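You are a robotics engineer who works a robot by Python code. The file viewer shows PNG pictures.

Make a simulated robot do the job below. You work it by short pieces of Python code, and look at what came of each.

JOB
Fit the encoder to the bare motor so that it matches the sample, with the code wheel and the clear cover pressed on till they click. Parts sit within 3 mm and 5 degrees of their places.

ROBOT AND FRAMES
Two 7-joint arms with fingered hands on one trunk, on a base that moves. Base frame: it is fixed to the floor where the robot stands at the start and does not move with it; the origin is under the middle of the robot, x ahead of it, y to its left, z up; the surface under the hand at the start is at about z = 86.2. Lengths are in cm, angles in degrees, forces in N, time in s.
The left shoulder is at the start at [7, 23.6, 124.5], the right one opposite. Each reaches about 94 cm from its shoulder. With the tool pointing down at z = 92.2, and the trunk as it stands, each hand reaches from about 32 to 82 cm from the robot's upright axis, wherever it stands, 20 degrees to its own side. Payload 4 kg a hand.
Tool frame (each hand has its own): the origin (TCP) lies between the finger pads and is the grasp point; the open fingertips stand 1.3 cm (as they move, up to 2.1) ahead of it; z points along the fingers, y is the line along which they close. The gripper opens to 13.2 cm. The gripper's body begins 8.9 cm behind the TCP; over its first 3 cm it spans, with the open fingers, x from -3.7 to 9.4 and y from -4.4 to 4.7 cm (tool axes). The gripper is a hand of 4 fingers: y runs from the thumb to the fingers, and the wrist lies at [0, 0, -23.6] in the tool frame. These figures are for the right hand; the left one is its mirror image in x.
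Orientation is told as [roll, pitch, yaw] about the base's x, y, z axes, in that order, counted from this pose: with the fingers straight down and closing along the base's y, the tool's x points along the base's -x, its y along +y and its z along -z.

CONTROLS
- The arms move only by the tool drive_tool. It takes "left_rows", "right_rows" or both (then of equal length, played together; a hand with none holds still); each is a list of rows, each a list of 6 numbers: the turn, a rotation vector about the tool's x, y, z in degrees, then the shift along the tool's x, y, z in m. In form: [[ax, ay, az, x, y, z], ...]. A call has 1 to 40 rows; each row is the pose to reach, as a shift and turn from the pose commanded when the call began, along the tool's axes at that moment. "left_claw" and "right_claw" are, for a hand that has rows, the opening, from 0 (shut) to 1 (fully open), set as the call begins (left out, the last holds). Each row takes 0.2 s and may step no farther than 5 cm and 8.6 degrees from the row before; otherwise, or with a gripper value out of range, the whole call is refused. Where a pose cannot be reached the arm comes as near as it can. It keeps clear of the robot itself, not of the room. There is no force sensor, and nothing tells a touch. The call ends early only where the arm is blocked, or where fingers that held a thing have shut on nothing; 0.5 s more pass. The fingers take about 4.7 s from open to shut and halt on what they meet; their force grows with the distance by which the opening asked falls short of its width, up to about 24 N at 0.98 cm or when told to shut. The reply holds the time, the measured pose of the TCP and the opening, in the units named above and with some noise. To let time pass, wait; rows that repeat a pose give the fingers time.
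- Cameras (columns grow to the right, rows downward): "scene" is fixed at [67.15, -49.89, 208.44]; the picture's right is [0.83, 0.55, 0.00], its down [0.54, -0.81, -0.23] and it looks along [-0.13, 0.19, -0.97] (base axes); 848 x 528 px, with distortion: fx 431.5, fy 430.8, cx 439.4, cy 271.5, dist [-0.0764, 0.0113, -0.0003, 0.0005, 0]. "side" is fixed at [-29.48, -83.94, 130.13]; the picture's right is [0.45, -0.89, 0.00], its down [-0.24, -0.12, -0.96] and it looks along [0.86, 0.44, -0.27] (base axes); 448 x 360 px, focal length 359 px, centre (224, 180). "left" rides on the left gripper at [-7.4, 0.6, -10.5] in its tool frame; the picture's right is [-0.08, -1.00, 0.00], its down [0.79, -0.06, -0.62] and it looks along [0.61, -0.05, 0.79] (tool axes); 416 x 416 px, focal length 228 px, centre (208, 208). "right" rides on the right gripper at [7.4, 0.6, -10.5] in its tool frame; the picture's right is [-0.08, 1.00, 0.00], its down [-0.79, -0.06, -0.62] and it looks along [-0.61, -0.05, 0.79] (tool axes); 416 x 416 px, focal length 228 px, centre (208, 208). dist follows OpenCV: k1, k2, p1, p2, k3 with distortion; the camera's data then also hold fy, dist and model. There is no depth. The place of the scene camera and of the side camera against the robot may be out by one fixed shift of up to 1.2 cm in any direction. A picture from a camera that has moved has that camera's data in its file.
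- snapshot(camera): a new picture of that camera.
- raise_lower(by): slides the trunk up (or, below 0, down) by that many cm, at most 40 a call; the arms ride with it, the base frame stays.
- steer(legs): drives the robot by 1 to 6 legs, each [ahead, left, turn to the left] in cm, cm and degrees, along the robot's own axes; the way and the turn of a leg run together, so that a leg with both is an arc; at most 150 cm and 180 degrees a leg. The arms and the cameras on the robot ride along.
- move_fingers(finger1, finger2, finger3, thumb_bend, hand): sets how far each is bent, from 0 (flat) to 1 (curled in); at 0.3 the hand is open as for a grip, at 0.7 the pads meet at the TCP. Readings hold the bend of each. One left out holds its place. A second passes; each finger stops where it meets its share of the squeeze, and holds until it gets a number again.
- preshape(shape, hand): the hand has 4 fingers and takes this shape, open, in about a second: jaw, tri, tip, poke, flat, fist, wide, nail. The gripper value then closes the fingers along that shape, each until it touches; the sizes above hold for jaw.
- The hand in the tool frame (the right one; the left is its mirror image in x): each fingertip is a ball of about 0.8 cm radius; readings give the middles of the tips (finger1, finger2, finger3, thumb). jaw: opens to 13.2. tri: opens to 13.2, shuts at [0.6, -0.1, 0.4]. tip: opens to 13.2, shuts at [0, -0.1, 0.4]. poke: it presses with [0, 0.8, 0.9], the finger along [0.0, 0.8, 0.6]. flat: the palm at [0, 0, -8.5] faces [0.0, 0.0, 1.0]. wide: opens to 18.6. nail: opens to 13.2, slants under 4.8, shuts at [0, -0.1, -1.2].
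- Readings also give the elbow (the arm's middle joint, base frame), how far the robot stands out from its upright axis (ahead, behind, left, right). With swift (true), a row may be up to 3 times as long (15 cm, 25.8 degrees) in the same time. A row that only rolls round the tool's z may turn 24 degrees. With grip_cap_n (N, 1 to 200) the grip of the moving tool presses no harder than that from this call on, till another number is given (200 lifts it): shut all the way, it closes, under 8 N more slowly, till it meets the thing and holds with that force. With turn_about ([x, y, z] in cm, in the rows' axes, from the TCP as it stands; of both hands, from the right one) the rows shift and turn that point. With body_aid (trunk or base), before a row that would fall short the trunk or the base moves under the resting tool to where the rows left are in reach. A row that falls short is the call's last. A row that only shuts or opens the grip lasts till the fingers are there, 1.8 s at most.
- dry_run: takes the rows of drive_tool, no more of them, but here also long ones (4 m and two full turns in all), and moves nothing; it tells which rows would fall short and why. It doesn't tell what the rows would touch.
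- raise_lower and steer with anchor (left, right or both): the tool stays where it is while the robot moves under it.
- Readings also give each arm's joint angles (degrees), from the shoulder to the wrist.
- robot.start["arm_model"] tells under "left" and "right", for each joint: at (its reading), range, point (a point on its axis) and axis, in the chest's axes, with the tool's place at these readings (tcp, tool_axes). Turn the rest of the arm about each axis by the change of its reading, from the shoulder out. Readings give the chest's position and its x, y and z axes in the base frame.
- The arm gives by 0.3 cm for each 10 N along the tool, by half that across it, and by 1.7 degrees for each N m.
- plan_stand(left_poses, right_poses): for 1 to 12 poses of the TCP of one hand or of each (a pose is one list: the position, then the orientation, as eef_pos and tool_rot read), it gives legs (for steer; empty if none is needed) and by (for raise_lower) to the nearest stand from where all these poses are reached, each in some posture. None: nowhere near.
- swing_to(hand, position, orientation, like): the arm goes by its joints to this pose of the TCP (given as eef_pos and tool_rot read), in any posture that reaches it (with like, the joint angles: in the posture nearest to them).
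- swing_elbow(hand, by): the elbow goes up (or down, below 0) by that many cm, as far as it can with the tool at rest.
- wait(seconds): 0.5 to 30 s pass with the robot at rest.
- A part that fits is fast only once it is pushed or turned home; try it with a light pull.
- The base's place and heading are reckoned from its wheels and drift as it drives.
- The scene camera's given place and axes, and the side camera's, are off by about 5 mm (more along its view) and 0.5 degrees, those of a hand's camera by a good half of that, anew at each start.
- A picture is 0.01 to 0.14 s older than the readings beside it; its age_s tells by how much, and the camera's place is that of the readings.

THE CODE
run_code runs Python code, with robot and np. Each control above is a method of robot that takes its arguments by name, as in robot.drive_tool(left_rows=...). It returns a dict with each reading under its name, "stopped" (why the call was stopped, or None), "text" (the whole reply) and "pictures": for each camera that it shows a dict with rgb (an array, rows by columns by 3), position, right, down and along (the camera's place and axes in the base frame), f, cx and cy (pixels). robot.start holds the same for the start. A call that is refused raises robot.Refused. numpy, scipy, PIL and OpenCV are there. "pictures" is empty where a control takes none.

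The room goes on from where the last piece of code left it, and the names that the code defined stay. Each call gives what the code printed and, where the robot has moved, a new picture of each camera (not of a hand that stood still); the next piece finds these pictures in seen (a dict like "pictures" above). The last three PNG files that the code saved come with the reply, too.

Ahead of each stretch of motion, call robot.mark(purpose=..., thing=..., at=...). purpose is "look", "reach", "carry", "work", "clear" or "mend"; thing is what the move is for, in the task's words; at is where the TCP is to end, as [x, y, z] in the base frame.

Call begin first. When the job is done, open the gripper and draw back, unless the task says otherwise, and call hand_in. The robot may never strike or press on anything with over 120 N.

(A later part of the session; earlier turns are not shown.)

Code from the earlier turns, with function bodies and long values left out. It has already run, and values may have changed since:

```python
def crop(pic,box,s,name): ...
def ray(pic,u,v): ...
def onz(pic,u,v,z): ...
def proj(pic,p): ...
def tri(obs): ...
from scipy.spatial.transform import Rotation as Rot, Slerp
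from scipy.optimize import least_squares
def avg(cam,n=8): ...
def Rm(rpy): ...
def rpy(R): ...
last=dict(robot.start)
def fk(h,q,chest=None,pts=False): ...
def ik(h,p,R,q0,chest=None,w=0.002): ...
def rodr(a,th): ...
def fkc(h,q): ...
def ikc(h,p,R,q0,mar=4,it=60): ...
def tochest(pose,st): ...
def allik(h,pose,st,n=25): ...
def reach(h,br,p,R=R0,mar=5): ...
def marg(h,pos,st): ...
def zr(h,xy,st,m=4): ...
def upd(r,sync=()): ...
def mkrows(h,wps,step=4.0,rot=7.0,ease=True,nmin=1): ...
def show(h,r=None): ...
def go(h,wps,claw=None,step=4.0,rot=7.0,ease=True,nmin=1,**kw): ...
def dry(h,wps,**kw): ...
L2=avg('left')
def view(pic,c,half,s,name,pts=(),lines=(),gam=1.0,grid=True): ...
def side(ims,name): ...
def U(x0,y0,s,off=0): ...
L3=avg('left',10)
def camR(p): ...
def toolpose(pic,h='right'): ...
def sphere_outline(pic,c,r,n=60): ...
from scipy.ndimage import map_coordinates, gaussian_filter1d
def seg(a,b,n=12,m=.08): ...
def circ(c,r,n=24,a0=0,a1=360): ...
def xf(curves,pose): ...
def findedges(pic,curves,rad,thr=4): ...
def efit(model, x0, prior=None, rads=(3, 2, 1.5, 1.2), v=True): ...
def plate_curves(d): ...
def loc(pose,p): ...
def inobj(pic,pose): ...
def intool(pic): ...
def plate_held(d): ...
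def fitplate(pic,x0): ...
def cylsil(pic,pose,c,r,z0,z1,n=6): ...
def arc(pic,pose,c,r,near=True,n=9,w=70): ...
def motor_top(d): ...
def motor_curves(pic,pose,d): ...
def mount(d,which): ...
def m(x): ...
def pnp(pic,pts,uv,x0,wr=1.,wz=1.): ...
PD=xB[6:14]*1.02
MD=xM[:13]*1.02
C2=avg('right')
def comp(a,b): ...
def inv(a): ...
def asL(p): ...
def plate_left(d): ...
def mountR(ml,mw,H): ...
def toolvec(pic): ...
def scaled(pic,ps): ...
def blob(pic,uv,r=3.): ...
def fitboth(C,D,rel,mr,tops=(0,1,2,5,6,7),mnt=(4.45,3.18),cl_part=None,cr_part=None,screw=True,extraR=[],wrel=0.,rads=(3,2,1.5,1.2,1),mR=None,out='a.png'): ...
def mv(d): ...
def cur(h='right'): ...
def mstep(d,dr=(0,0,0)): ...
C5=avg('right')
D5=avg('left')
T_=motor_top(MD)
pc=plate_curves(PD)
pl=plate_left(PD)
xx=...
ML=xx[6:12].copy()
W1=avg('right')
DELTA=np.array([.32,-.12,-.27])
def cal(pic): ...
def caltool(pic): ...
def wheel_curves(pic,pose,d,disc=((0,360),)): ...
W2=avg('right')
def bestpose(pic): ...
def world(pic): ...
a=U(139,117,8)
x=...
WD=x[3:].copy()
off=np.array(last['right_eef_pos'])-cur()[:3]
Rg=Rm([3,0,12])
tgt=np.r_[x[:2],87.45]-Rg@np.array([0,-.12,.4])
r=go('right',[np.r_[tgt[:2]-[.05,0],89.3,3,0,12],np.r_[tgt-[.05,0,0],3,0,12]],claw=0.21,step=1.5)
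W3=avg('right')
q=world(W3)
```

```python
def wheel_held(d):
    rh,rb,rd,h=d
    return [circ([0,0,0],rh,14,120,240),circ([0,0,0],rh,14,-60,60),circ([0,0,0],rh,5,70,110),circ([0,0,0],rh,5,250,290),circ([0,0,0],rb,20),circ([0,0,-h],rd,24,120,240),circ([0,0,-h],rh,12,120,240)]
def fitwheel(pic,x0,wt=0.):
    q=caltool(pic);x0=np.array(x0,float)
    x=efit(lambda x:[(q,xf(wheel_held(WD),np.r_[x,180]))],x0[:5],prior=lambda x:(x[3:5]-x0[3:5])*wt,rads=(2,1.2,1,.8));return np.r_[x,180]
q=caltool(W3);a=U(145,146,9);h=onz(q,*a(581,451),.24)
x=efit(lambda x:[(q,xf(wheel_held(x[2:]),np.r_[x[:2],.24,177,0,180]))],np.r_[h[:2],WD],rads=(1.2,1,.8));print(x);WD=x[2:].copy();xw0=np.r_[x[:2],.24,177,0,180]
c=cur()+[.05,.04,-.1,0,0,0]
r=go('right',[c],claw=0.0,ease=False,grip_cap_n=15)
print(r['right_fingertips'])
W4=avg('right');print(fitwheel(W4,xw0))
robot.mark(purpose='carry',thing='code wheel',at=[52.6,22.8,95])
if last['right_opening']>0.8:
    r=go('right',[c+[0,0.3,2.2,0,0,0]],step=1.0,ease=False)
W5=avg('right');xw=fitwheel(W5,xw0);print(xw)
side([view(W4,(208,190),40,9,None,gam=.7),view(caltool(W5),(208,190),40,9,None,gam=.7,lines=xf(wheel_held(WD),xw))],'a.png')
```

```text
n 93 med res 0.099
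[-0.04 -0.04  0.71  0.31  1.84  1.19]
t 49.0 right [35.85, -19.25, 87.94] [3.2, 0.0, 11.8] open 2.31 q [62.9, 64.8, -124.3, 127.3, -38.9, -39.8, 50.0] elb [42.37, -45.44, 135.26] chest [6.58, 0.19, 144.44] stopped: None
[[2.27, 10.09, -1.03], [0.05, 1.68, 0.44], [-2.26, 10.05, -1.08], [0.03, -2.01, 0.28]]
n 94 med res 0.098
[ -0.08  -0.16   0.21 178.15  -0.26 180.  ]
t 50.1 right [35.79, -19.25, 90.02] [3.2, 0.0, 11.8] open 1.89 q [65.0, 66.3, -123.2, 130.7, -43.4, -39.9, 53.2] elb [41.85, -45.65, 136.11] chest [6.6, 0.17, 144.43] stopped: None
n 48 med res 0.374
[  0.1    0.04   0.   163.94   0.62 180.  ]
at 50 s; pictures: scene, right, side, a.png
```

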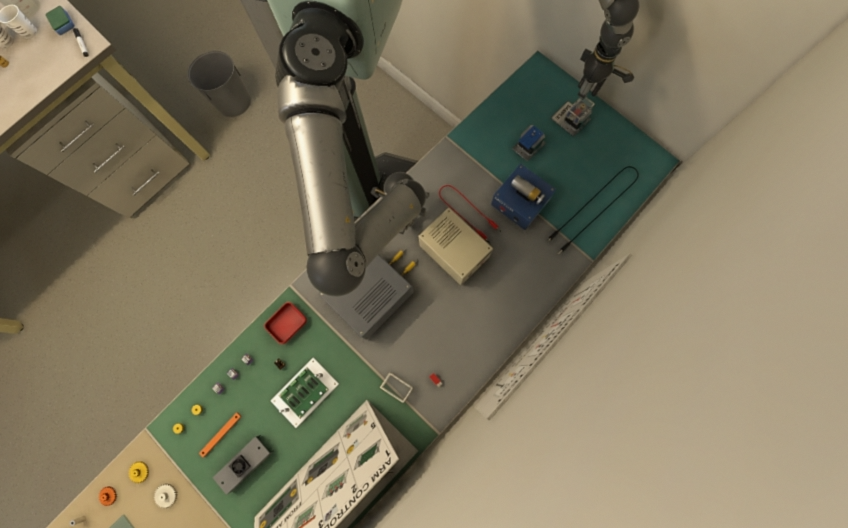

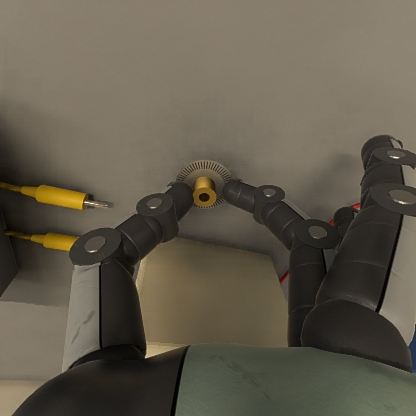

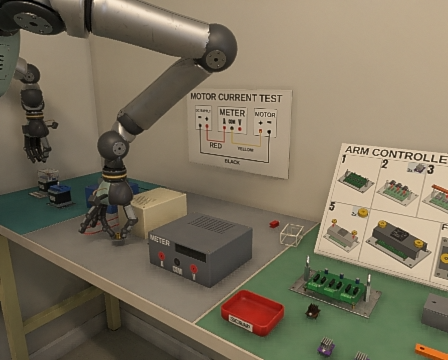

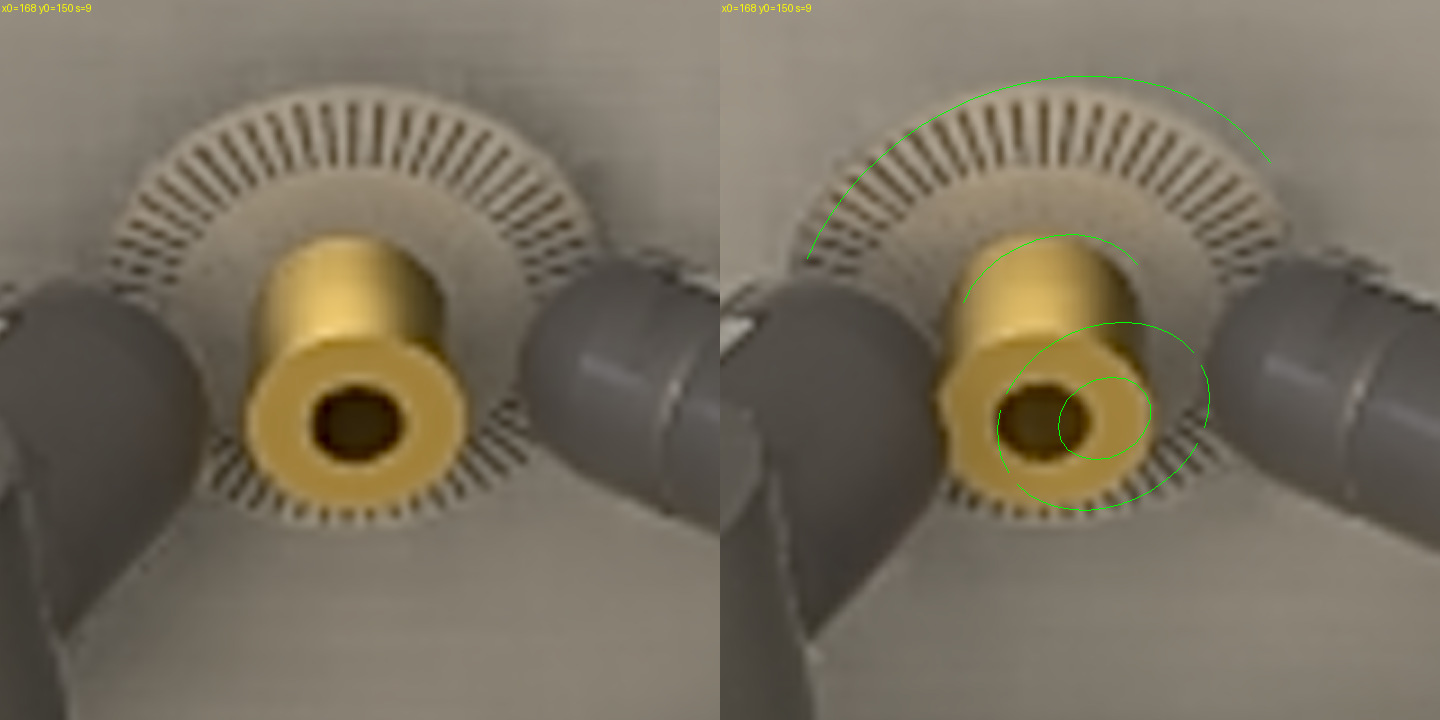

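```python
xw=fitwheel(W5,[-0.08,-0.38,.21,179,0,180]);print(xw,last['right_fingertips'])
Sd2=avg('side',6)
side([view(Sd2,[35.8,-19.3,89],20,18,None,gam=.6),view(caltool(W5),(208,190),(60,40),6,None,gam=.7,lines=xf(wheel_held(WD),xw))],'a.png')
r=dry('right',[[35.8,-13,94,3,0,15],[43,6,98,2,0,50],[51,17,98,1,0,80]],step=3,rot=6.5)
```

```text
n 87 med res 0.113
[ -0.05  -0.38   0.21 179.97  -0.45 180.  ] [[2.3, 8.74, -0.15], [-0.02, 1.49, 0.47], [-2.35, 8.56, 0.09], [0.03, -1.82, 0.29]]
19 every row is in reach
right fingertips at the last pose, as now bent (base frame): [[42.2, 16.3, 98.2], [49.6, 17.3, 97.5], [43.2, 20.8, 98.0], [52.9, 16.7, 97.6]]
at 50 s; pictures: scene, side, a.png
```

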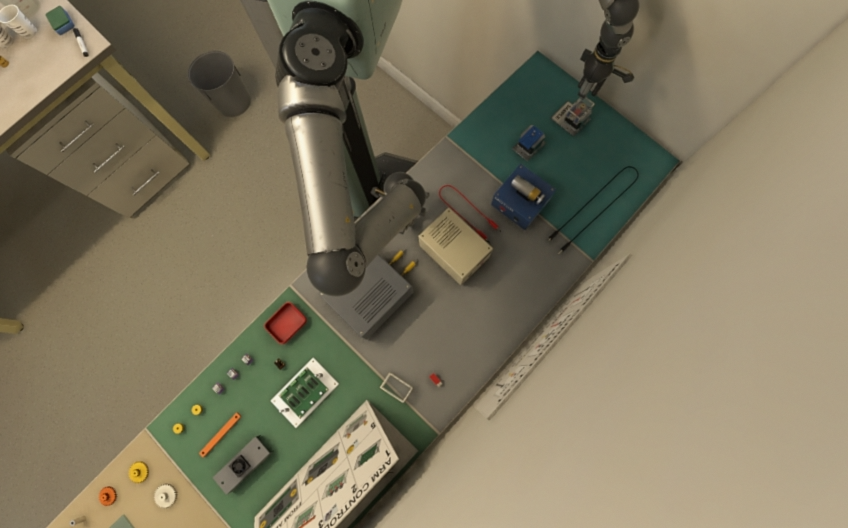

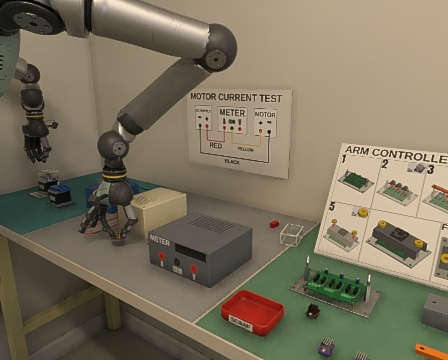

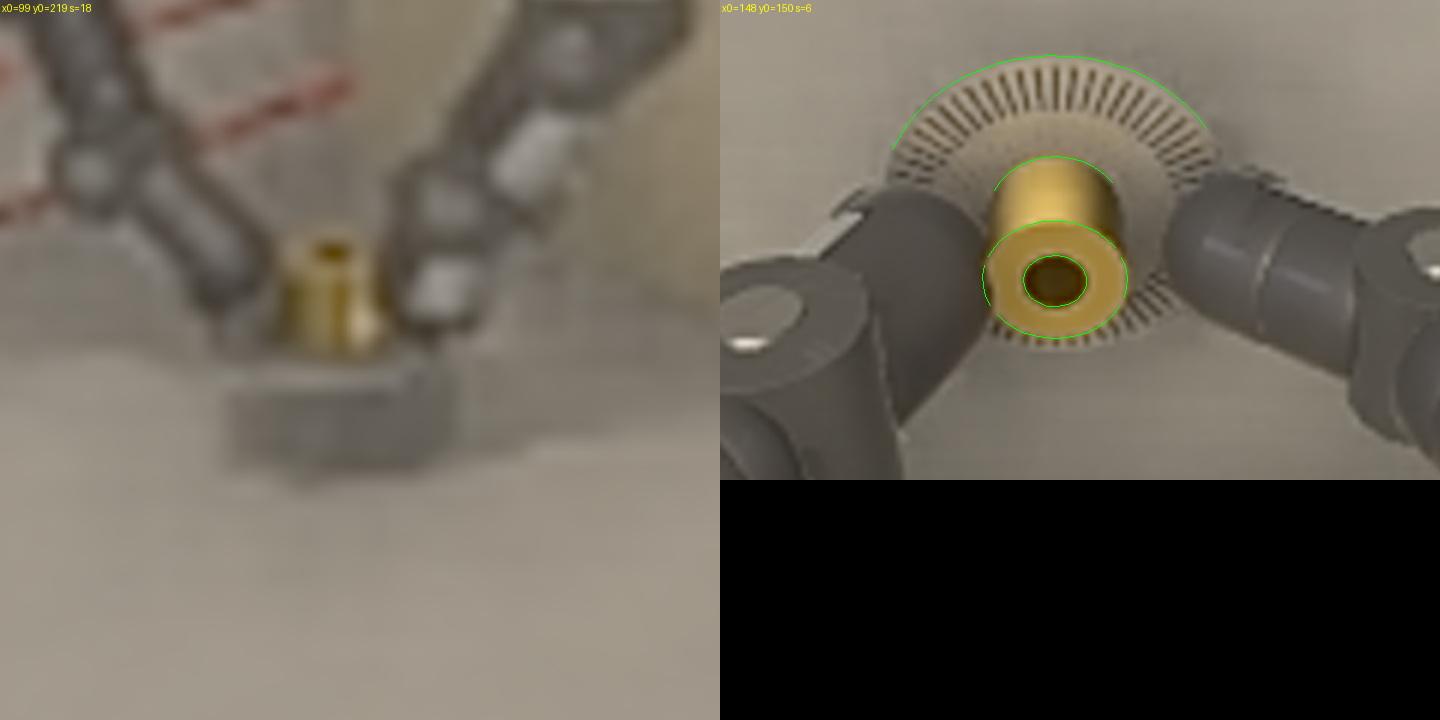

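```python
r=go('right',[[35.8,-13,94,3,0,15],[43,6,98,2,0,50],[51,19,98.3,0,0,78],[52.12,22.7,97.2,0,0,80]],step=3,rot=6.5)
print(r['right_fingertips'])
C6=avg('right');D6=avg('left')
xw=fitwheel(C6,xw);print(xw)
side([view(caltool(C6),(208,165),(60,70),6,None,gam=.7,lines=xf(wheel_held(WD),xw)),view(D6,(360,220),(56,60),7,None,gam=.7)],'a.png')
```

```text
t 55.4 right [52.23, 22.76, 96.96] [-0.3, -0.2, 79.8] open 1.79 q [83.6, -7.3, -112.6, 68.4, -67.3, 1.3, 14.4] elb [50.06, -3.76, 139.27] chest [6.59, 0.51, 144.49] stopped: None
[[2.32, 7.88, 0.36], [-0.02, 1.49, 0.47], [-2.35, 7.93, 0.31], [0.03, -1.82, 0.29]]
n 90 med res 0.102
[  0.02  -0.37   0.13 179.68  -1.06 180.  ]
at 55 s; pictures: scene, right, side, a.png
```

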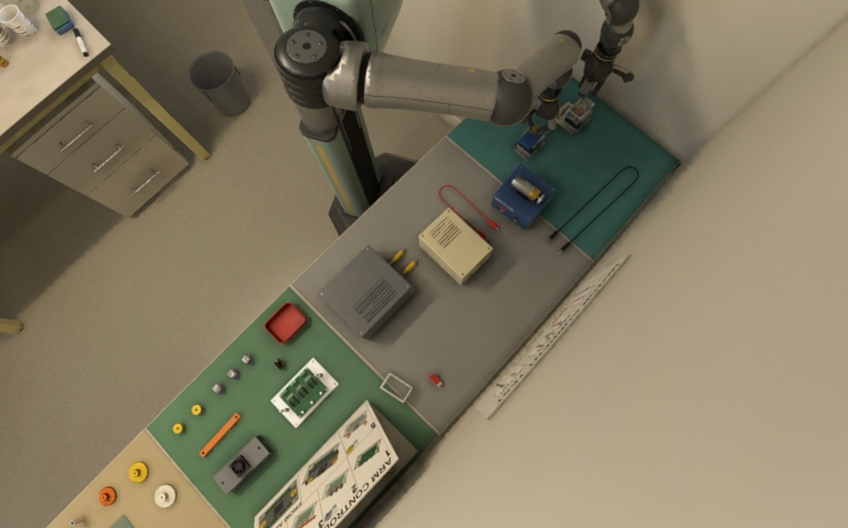

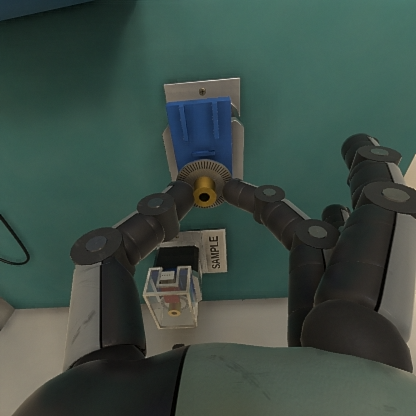

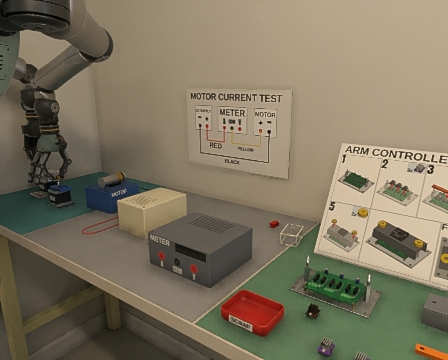

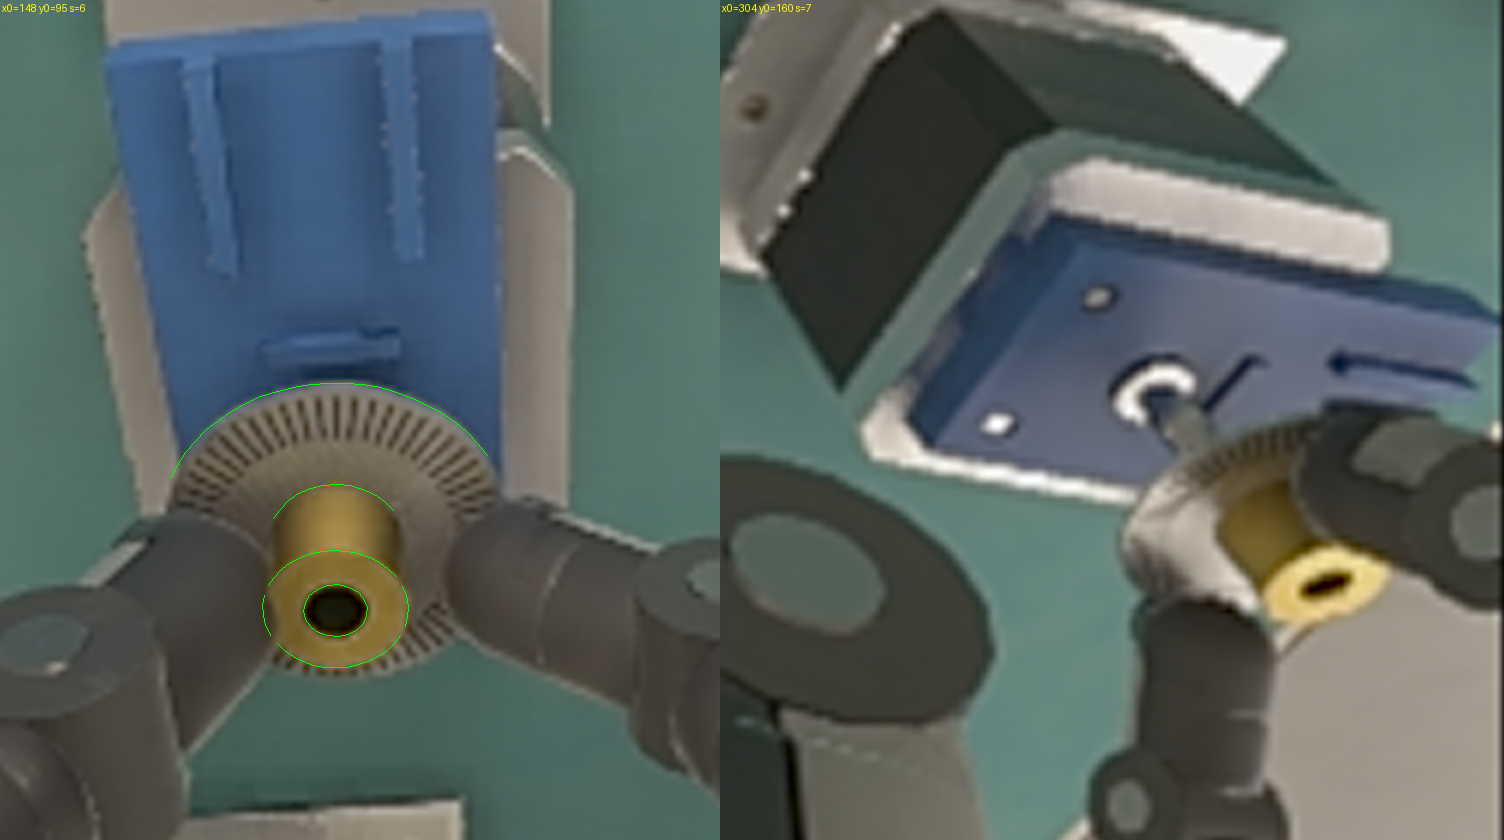

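```python
T_=motor_top(MD);PLATE=np.array([.03,-.04,.82,0,0,.1])
L1_,L2_,W_=PD[:3];w_=W_/2
def refL(extra=True):
    C=[T_[0],T_[1],T_[2][:6],T_[6],T_[7]]+mount(MD,[0,3])
    if extra:C+=[T_[5]]+xf([seg([L1_,-w_,-.82],[-4,-w_,-.82],20)],PLATE)
    return C
def refR(xmax=-.2):
    return mountR(4.53,3.19,5.6)[:1]+[seg([-4.53,s*3.19,-5.6],[-3.6,s*3.19,-5.6],6) for s in(1,-1)]+[T_[3],T_[5]]+[seg([-2.33,s*MD[0],0],[xmax+.3,s*MD[0],0],12) for s in(1,-1)]+xf([seg([-L2_,s*w_,0],[xmax,s*w_,0],18) for s in(1,-1)]+[seg([-L2_,-w_,-.82],[-L2_,w_,-.82],16)],PLATE)
def regL(D,C=None):
    D=asL(D);C=C or refL()
    x=efit(lambda x:[(D,xf(C,x))],ML,prior=lambda x:np.r_[(inobj(D,x)['position']-inobj(D,ML)['position'])*20],v=False);return inobj(D,x)
MW=np.array([52.5,22.78,92.1,0,0,79.95])
def cmdcam(pic):
    c=cur();return inobj(caltool(pic),inv(np.r_[c[:3],Rot.from_matrix(Rm(c[3:])).as_euler('xyz',degrees=True)]))
def regR(Cw,C=None,x0=None,rads=(4,3,2,1.5,1.2)):
    C=C or refR();x=efit(lambda x:[(Cw,xf(C,x))],MW if x0 is None else x0,prior=lambda x:x[3:5]*3,rads=rads);print('motor in cmd frame',x);return inobj(Cw,x)
l5=regL(D5);r5=regR(cal(C5));l6=regL(D6);r6=regR(cmdcam(C6))
Z6=np.zeros(6)
def shaftc(p,x):
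    return cylsil(p,Z6,x[:2],x[3],1.5,x[2],8)+arc(p,Z6,[x[0],x[1],x[2]],x[3],False)+arc(p,Z6,[x[0],x[1],x[4]],.43,True)
xs=efit(lambda x:[(p,shaftc(p,x)) for p in(l5,r5)],[0,0,2.5,.28,1.16],rads=(1.2,1,.8));print('shaft',np.round(xs,3).tolist())
def wheel_left(d):
    rh,rb,rd,h=d
    return [circ([0,0,0],rh,30,-60,200),circ([0,0,0],rb,20),circ([0,0,-h],rh,8,-50,40),circ([0,0,-h],rd,14,-50,55)]
def fitw2(l,r_,x0,wt=.3):
    return efit(lambda x:[(l,xf(wheel_left(WD),np.r_[x,0])),(r_,xf(wheel_held(WD),np.r_[x,0]))],x0,prior=lambda x:x[3:]*wt,rads=(1.5,1.2,1,.8))
p,e=tri([(l6,304+(1327-720)/7,160+584/7),(r6,148+336/6,95+610/6)]);print(p,e)
x=fitw2(l6,r6,np.r_[p,0,0]);print(np.round(x,3).tolist(),'bottom',xf([np.array([[0,0,-1.4]])],np.r_[x,0]))
side([view(r6,(208,150),(60,80),5,None,gam=.7,lines=refR()+xf(wheel_held(WD),np.r_[x,0])),view(l6,(360,210),(56,60),7,None,gam=.7,lines=refL()+shaftc(l6,xs)+xf(wheel_left(WD),np.r_[x,0]))],'a.png')
side([view(p,[0,0,1.7],20,16,None,gam=.7,lines=shaftc(p,xs)) for p in(r5,l5)],'b.png')
```

```text
n 111 med res 0.108
motor in cmd frame [52.58 22.82 92.07  0.03  0.15 80.2 ]
n 111 med res 0.192
motor in cmd frame [52.48 22.71 92.32  0.19  0.19 80.46]
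n 59 med res 0.162
shaft [-0.016, -0.007, 2.426, 0.305, 1.004]
[-0.14  0.    4.78] [np.float64(0.00950895066671117), np.float64(0.009508950666711017)]
n 155 med res 0.194
[-0.131, 0.005, 4.786, -1.103, 0.433] bottom [array([[-0.14, -0.02,  3.39]])]
at 55 s; pictures: a.png, b.png
```

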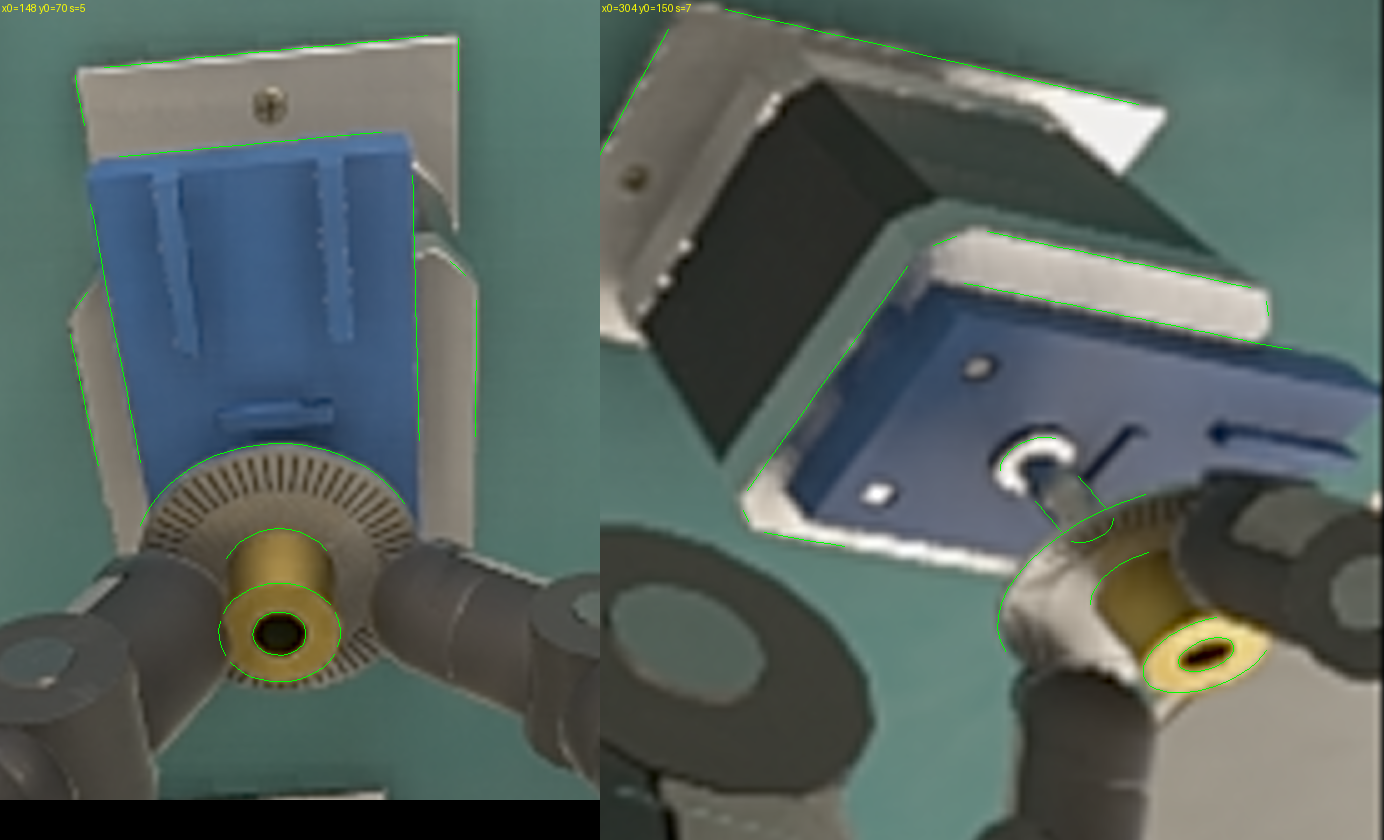

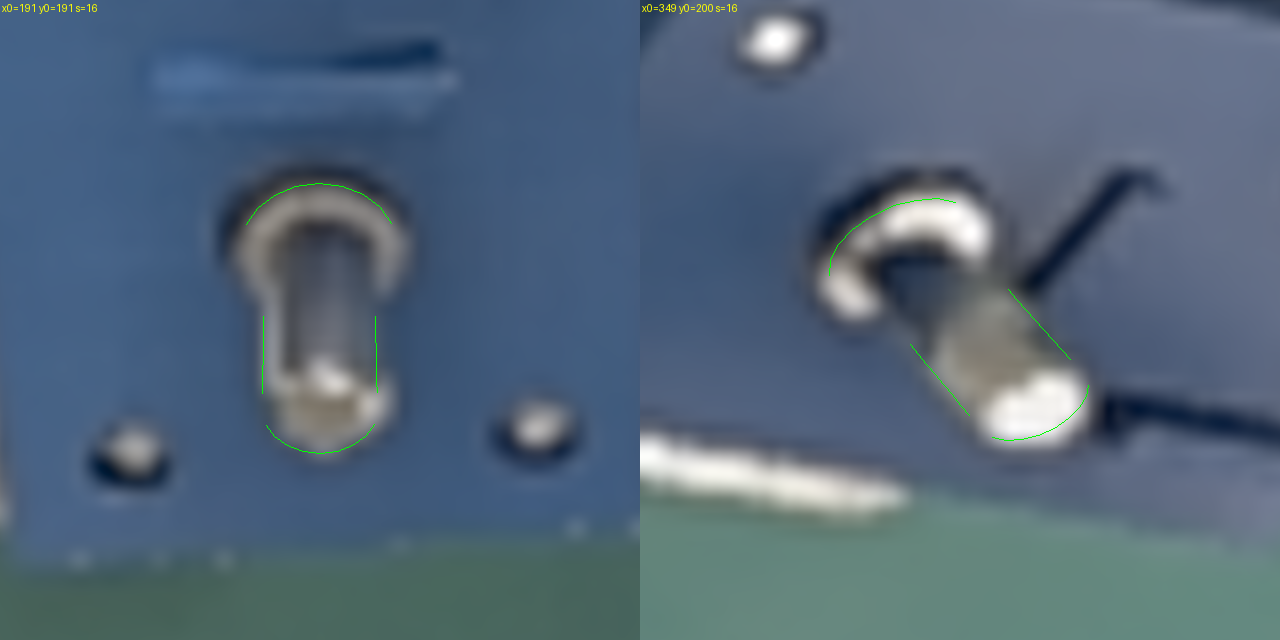

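```python
def wmeas(x0,out='a.png'):
    global Cn,Dn,ln,rn
    Cn=avg('right');Dn=avg('left');ln=regL(Dn);rn=regR(cmdcam(Cn),refR(-1.2),x0=[52.48,22.71,92.25,0,0,80.3])
    x=efit(lambda x:[(ln,xf(wheel_left(WD),np.r_[x,0])),(rn,xf(wheel_held(WD),np.r_[x,0]))],x0,prior=lambda x:x[3:]*.3,rads=(2,1.5,1.2,1,.8))
    print(np.round(x,3).tolist(),'bottom',np.round(xf([np.array([[0,0,-1.4]])],np.r_[x,0])[0],3).tolist())
    side([view(rn,(208,160),(60,70),6,None,gam=.7,lines=refR(-1.2)+xf(wheel_held(WD),np.r_[x,0])),view(ln,(360,210),(56,60),7,None,gam=.7,lines=refL()+xf(wheel_left(WD),np.r_[x,0]))],out)
    return x
r=go('right',[mstep([.12,.01,-.7],[.5,-.2,0])],step=0.5)
x=wmeas([-.01,0,4.08,0,0])
side([view(C2,(175,292),(45,50),7,None,gam=.7),view(C6,(175,290),(45,50),7,None,gam=.7)],'b.png')
```

```text
t 56.1 right [52.18, 22.84, 96.48] [0.5, 0.0, 79.8] open 1.79 q [82.9, -7.7, -112.8, 66.9, -66.9, 2.1, 13.5] elb [49.46, -3.33, 139.05] chest [6.6, 0.49, 144.49] stopped: None
n 112 med res 0.193
motor in cmd frame [52.56 22.77 92.19 -0.09 -0.03 80.65]
n 153 med res 0.184
[-0.058, 0.06, 4.207, 0.186, 0.763] bottom [[-0.077, 0.064, 2.807]]
at 56 s; pictures: scene, right, side, a.png, b.png
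```

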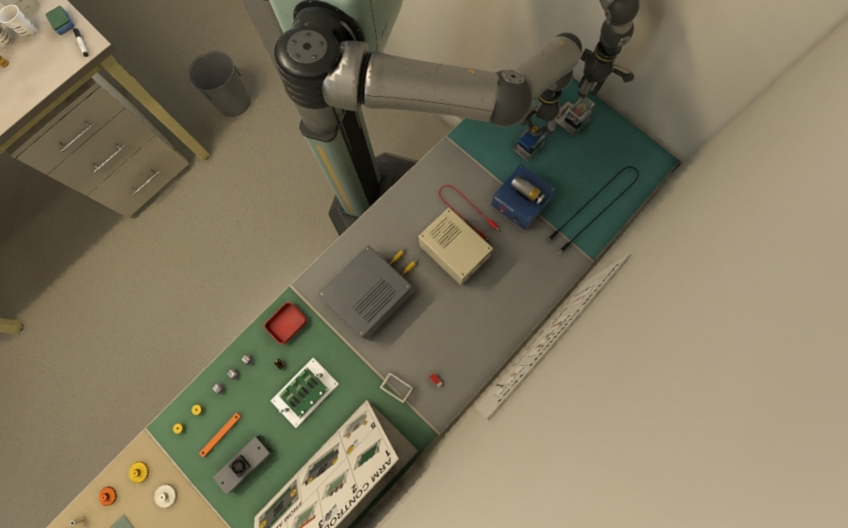

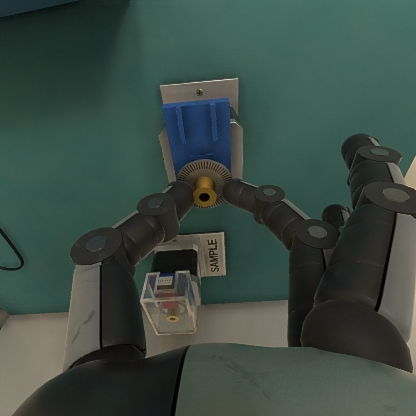

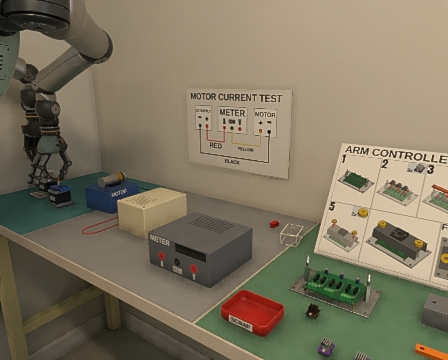

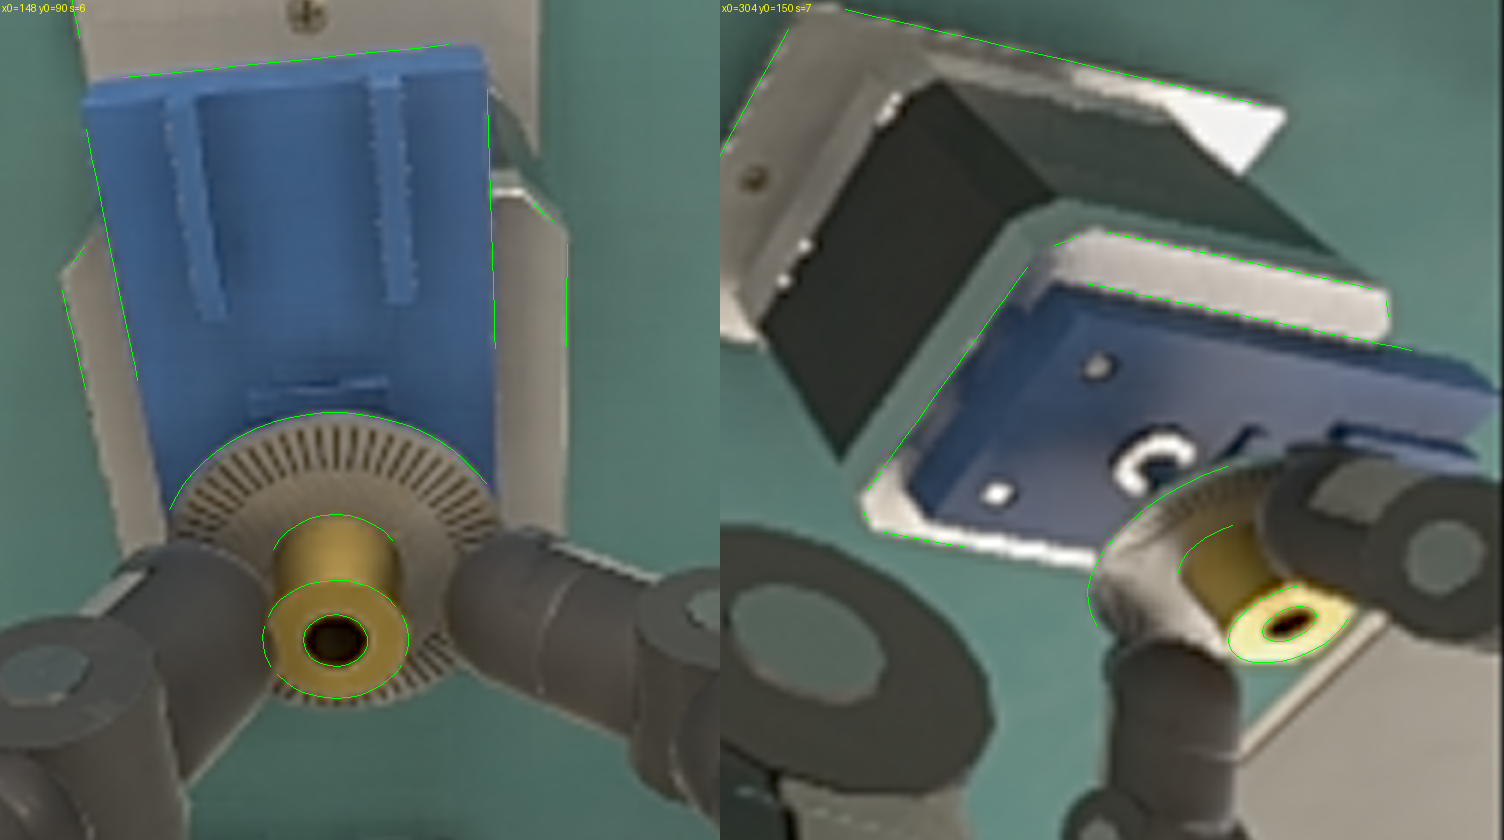

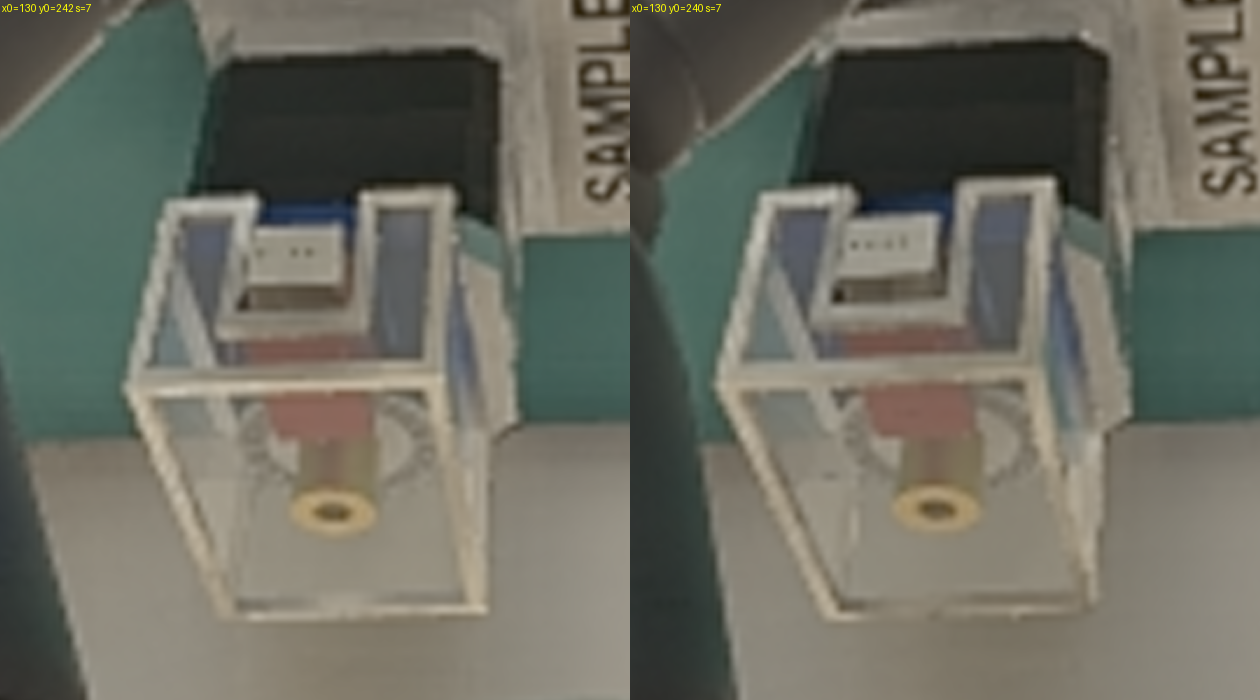

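```python
xW=x.copy()
a=U(60,30,6);b=U(162,57,8);c=U(130,242,7)
# unknowns: cover x0,x1,hw,h ; wheel top z ; sensor x front, x back, hw, top z
def spts(d):
    cx1,cx0,cw,ch,wz,sx1,sx0,sw,sz=d
    A=[([4.53,-3.19,-5.6],a(205,32)),([-4.53,-3.19,-5.6],a(757,232)),([cx1,-cw,ch],a(58,202)),([cx0,-cw,ch],a(703,412)),([cx0,cw,ch],a(630,747)),([cx1,cw,ch],a(77,591)),([0,0,wz],a(308,468)),([sx1,-sw,sz],a(432,430)),([sx1,sw,sz],a(421,551)),([-2.34,-2.85,0],a(573,257)),([2.34,-2.85,0],a(205,133))]
    B=[([4.53,-3.19,-5.6],b(67,18)),([-4.53,-3.19,-5.6],b(823,217)),([3.68,0,-5.6],b(96,337)),([cx1,-cw,ch],b(130,332)),([cx0,-cw,ch],b(1020,541)),([cx0,cw,ch],b(818,1004)),([0,0,wz],b(406,662)),([sx1,-sw,sz],b(572,582)),([sx1,sw,sz],b(519,751)),([sx0,-sw,sz],b(879,659)),([sx0,sw,sz],b(812,818)),([2.34,-2.85,0],b(221,187)),([cx0,-cw,0],b(922,430)),([-2.85,2.34,0],b(598,868))]
    C=[([cx0,-cw,ch],c(124,382)),([cx0,cw,ch],c(444,372)),([cx1,-cw,ch],c(220,620)),([cx1,cw,ch],c(487,613)),([cx0,-cw,0],c(165,200)),([cx0,cw,0],c(454,187)),([0,0,wz],c(334,511))]
    return A,B[:-1],C
pics=(L2,L3,cal(C2))
def f(x):
    o=[]
    for i,(p,Q) in enumerate(zip(pics,spts(x[:9]))):
        ps=x[9+6*i:15+6*i];o+=[(proj(p,xf([np.array([q[0] for q in Q],float)],ps)[0])-np.array([q[1] for q in Q])).ravel(),ps[3:5]*1.5]
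    return np.concatenate(o)
g=[60.2,38.5,92.1,0,0,80]
s=least_squares(f,np.r_[2.65,-4.65,2.25,3.8,2.6,-1.3,-4.2,.8,2.3,g,g,g],loss='soft_l1',f_scale=.3);print(s.x[:9],s.x[9:].reshape(3,6),np.abs(s.fun).mean());SD=s.x[:9].copy();xS=s.x.copy()
o=inobj(pics[2],s.x[21:27]);o2=inobj(L2,s.x[9:15])
print('connector top rear',tri([(o,*c(244,287)),(o2,*a(720,505))]),tri([(o,*c(343,283)),(o2,*a(696,612))]))
```

```text
[ 2.72 -4.71  2.3   3.25  2.79 -1.35 -4.31  0.82  2.28] [[60.4  38.67 92.18  0.05  0.01 80.07]
 [60.48 38.8  92.23 -0.19 -0.18 79.99]
 [60.59 38.38 92.23 -0.07 -0.08 79.64]] 0.21035913254525926
connector top rear (array([-5.08, -0.8 ,  1.91]), [np.float64(0.10946537208095454), np.float64(0.10946537208095464)]) (array([-5.1 ,  0.72,  1.92]), [np.float64(0.07986847484722318), np.float64(0.07986847484722163)])
at 56 s; pictures: none, as the robot has not moved
```

```python
robot.mark(purpose='work',thing='code wheel',at=[52.2,22.85,95.0])
r=go('right',[mstep([.06,-.06,0]),mstep([.06,-.06,-.25])],step=0.1,ease=False)
x=wmeas([-.01,0,4.0,0,0]);print(cur())
```

```text
t 57.1 right [52.3, 22.95, 96.22] [0.5, -0.1, 79.8] open 1.79 q [82.6, -7.8, -113.1, 66.4, -66.6, 2.1, 13.1] elb [49.52, -3.61, 138.88] chest [6.57, 0.49, 144.49] stopped: None
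n 112 med res 0.197
motor in cmd frame [52.53 22.8  92.21  0.05  0.01 80.62]
n 159 med res 0.190
[-0.033, -0.015, 3.942, 0.427, 1.024] bottom [[-0.058, -0.005, 2.542]]
[52.2  22.87 96.25  0.5  -0.2  80.  ]
at 57 s; pictures: scene, side, a.png
```

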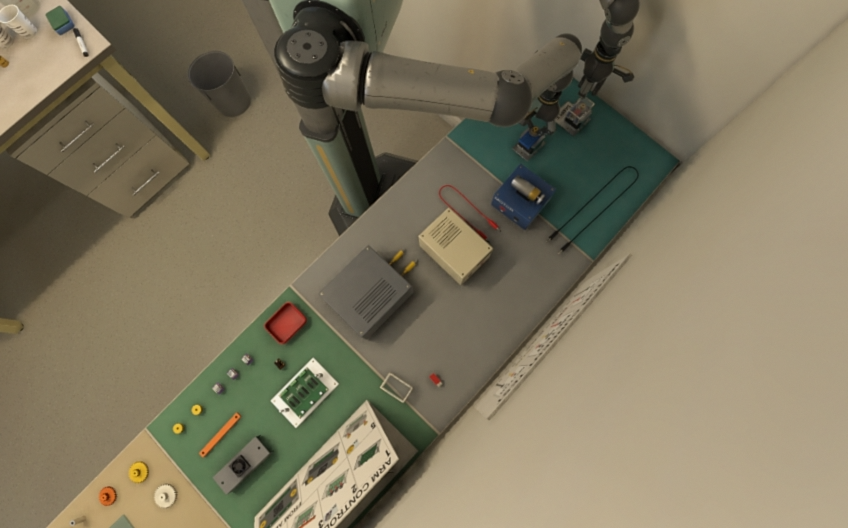

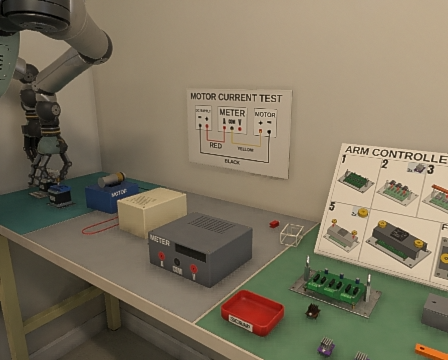

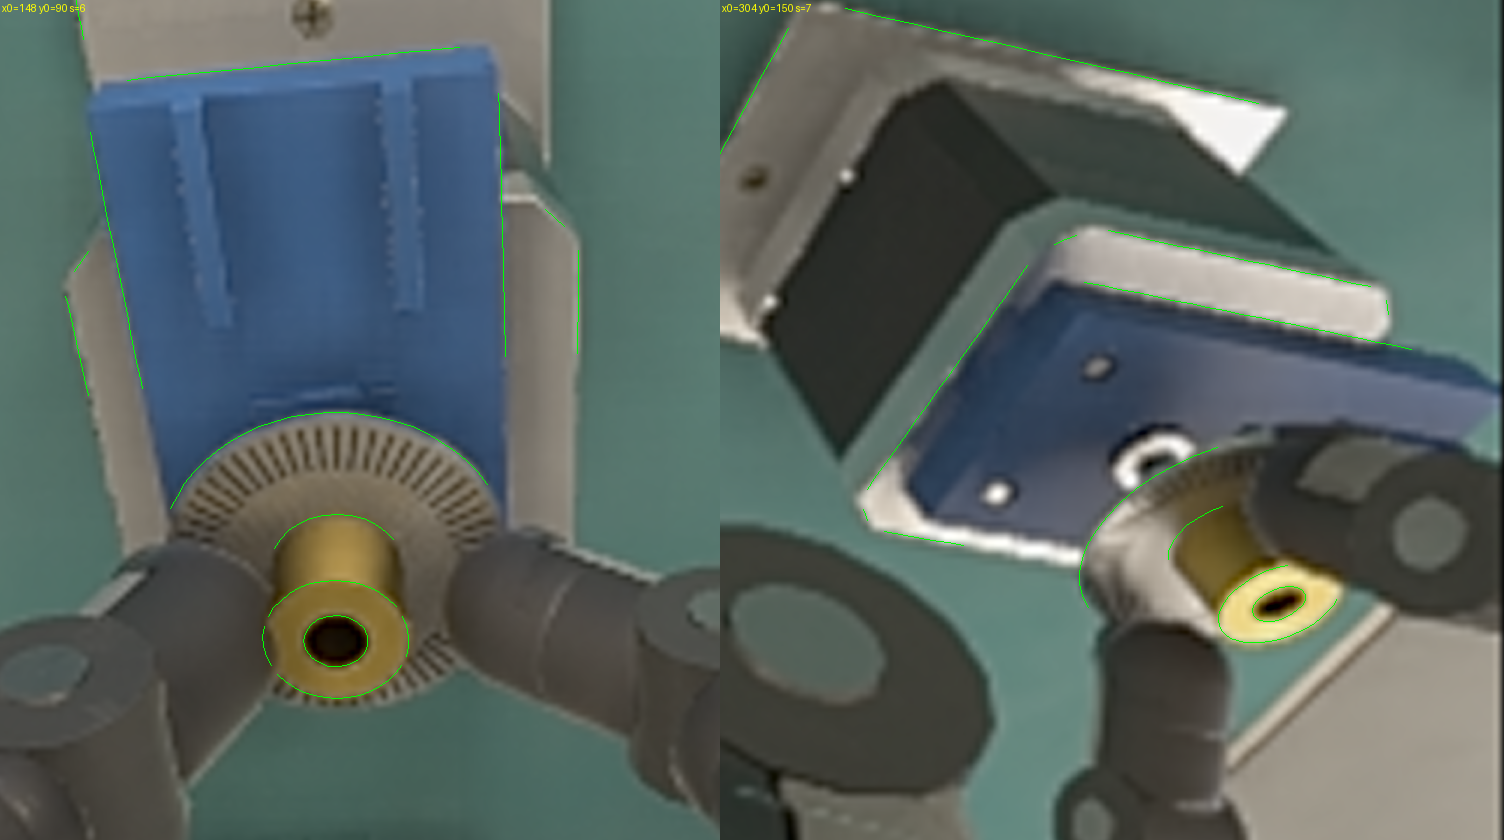

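```python
r=go('right',[mstep([.02,.005,-.6])],step=0.15,ease=False)
def wauto(zg):
    # find the hub top in both views by its colour, then fit
    global Cn,Dn,ln,rn
    Cn=avg('right');Dn=avg('left');ln=regL(Dn);cw=cmdcam(Cn)
    dz=cur()[2]-last['right_eef_pos'][2]
    rn=regR(cw,refR(-1.5),x0=[52.52,22.78,92.2+dz,0,0,80.5])
    best=None
    for z in np.arange(2.5,4.2,.03):
        u=proj(ln,circ([0,0,z],.52,16));u0=proj(ln,[0,0,z]);g=ln['f32'][...,0]
        s=map_coordinates(g,[u[:,1],u[:,0]],order=1).mean()-map_coordinates(g,[[u0[1]],[u0[0]]],order=1)[0]
        if best is None or s>best[0]:best=(s,z)
    x=efit(lambda x:[(ln,xf(wheel_left(WD),np.r_[x,0])),(rn,xf(wheel_held(WD),np.r_[x,0]))],[0,0,zg or best[1],0,0],prior=lambda x:x[3:]*.3,rads=(2,1.5,1.2,1,.8))
    print(best,np.round(x,3).tolist(),'cmd',cur())
    side([view(rn,(208,160),(60,70),6,None,gam=.7,lines=refR(-1.5)+xf(wheel_held(WD),np.r_[x,0])),view(ln,(360,210),(56,60),7,None,gam=.7,lines=refL()+xf(wheel_left(WD),np.r_[x,0]))],'a.png')
    return x
x=wauto(None)
```

```text
t 58.5 right [52.39, 22.86, 95.61] [0.5, -0.1, 79.8] open 1.79 q [82.0, -8.2, -113.5, 65.4, -66.2, 2.0, 12.6] elb [49.52, -3.37, 138.52] chest [6.54, 0.46, 144.49] stopped: None
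n 112 med res 0.119
motor in cmd frame [52.52 22.79 92.15  0.01  0.01 80.46]
n 150 med res 0.215
(np.float32(205.5874), np.float64(3.3699999999999943)) [0.024, -0.008, 3.364, 0.196, 0.937] cmd [52.2  22.89 95.65  0.5  -0.2  80.  ]
at 59 s; pictures: scene, right, side, a.png
```

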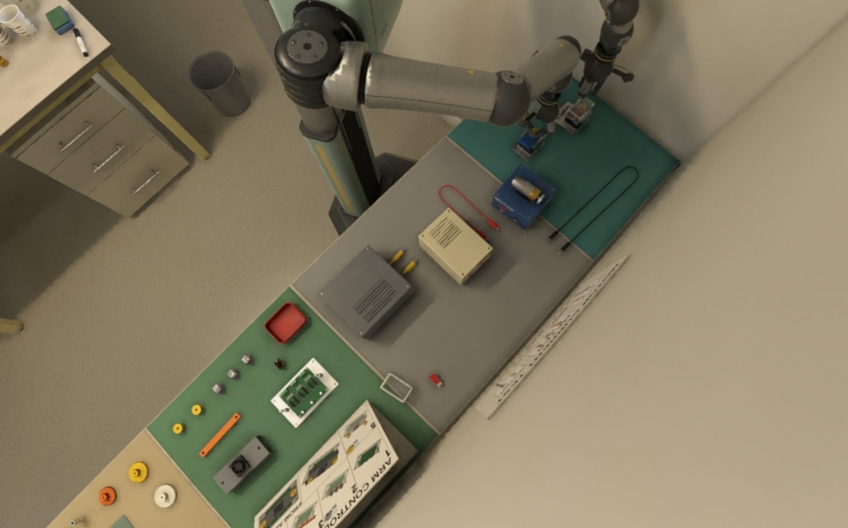

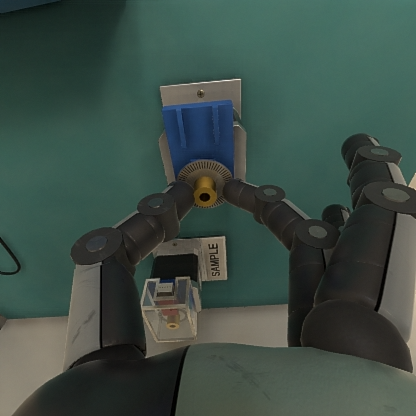

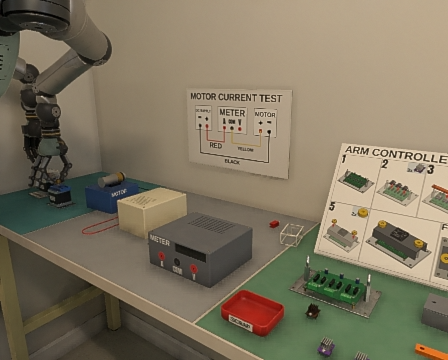

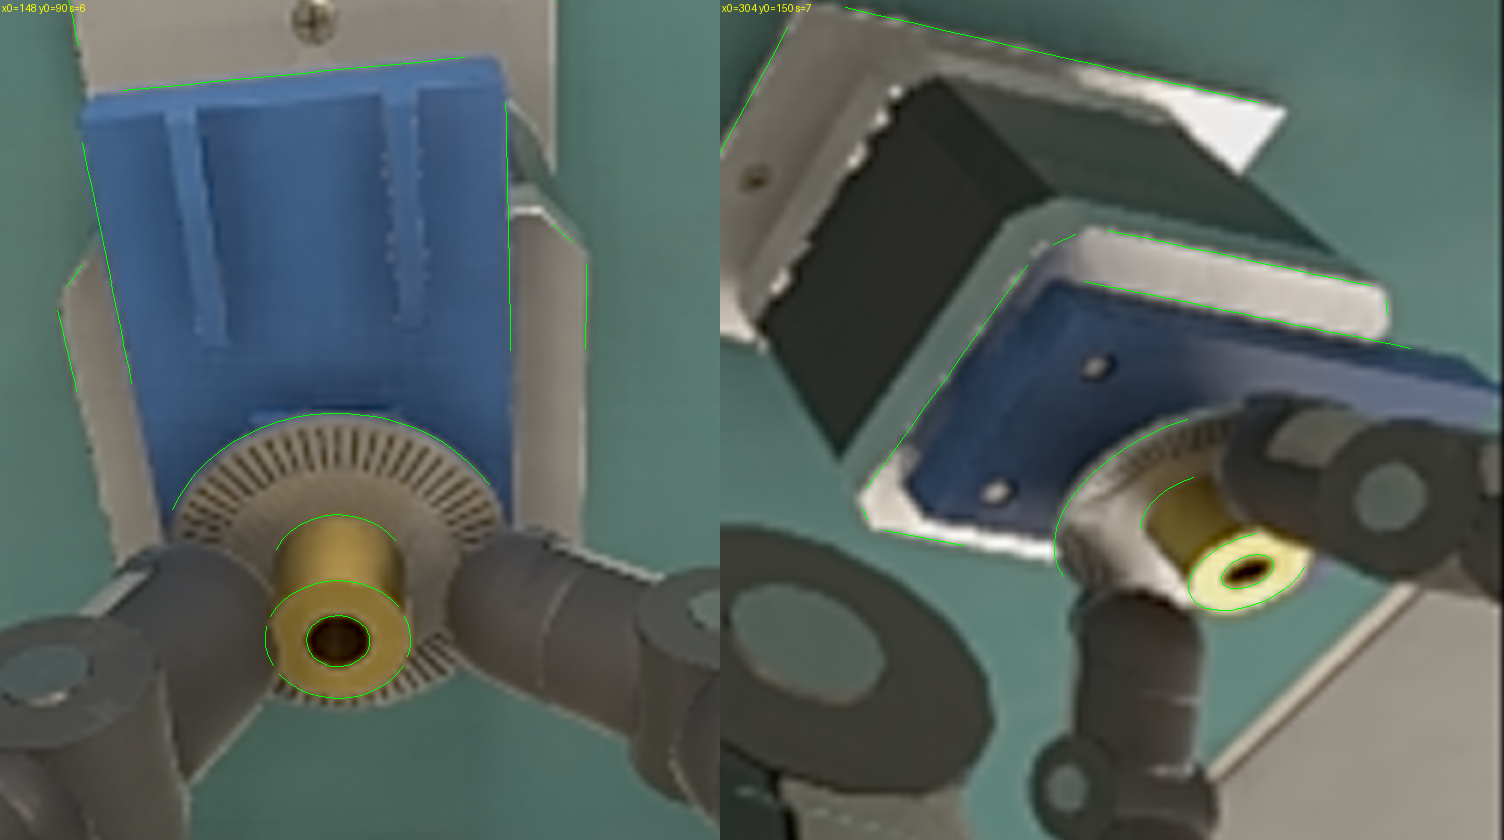

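```python
r=go('right',[mstep([-.02,.02,-1.02])],step=0.17,ease=False)
print(r['right_fingertips'])
x=wauto(None)
```

```text
t 60.1 right [52.29, 22.85, 95.08] [0.4, -0.2, 79.7] open 1.79 q [81.2, -8.5, -113.9, 64.3, -65.6, 1.8, 12.0] elb [49.38, -3.19, 137.86] chest [6.46, 0.3, 144.46] stopped: None
[[2.32, 7.88, 0.36], [-0.02, 1.49, 0.47], [-2.35, 7.93, 0.31], [0.03, -1.82, 0.29]]
n 112 med res 0.200
motor in cmd frame [52.47 22.78 91.76  0.03  0.09 80.57]
n 158 med res 0.203
(np.float32(207.37595), np.float64(2.799999999999998)) [-0.017, 0.002, 2.792, 0.713, 0.086] cmd [52.18 22.87 94.63  0.5  -0.2  80.  ]
at 60 s; pictures: scene, right, side, a.png
```

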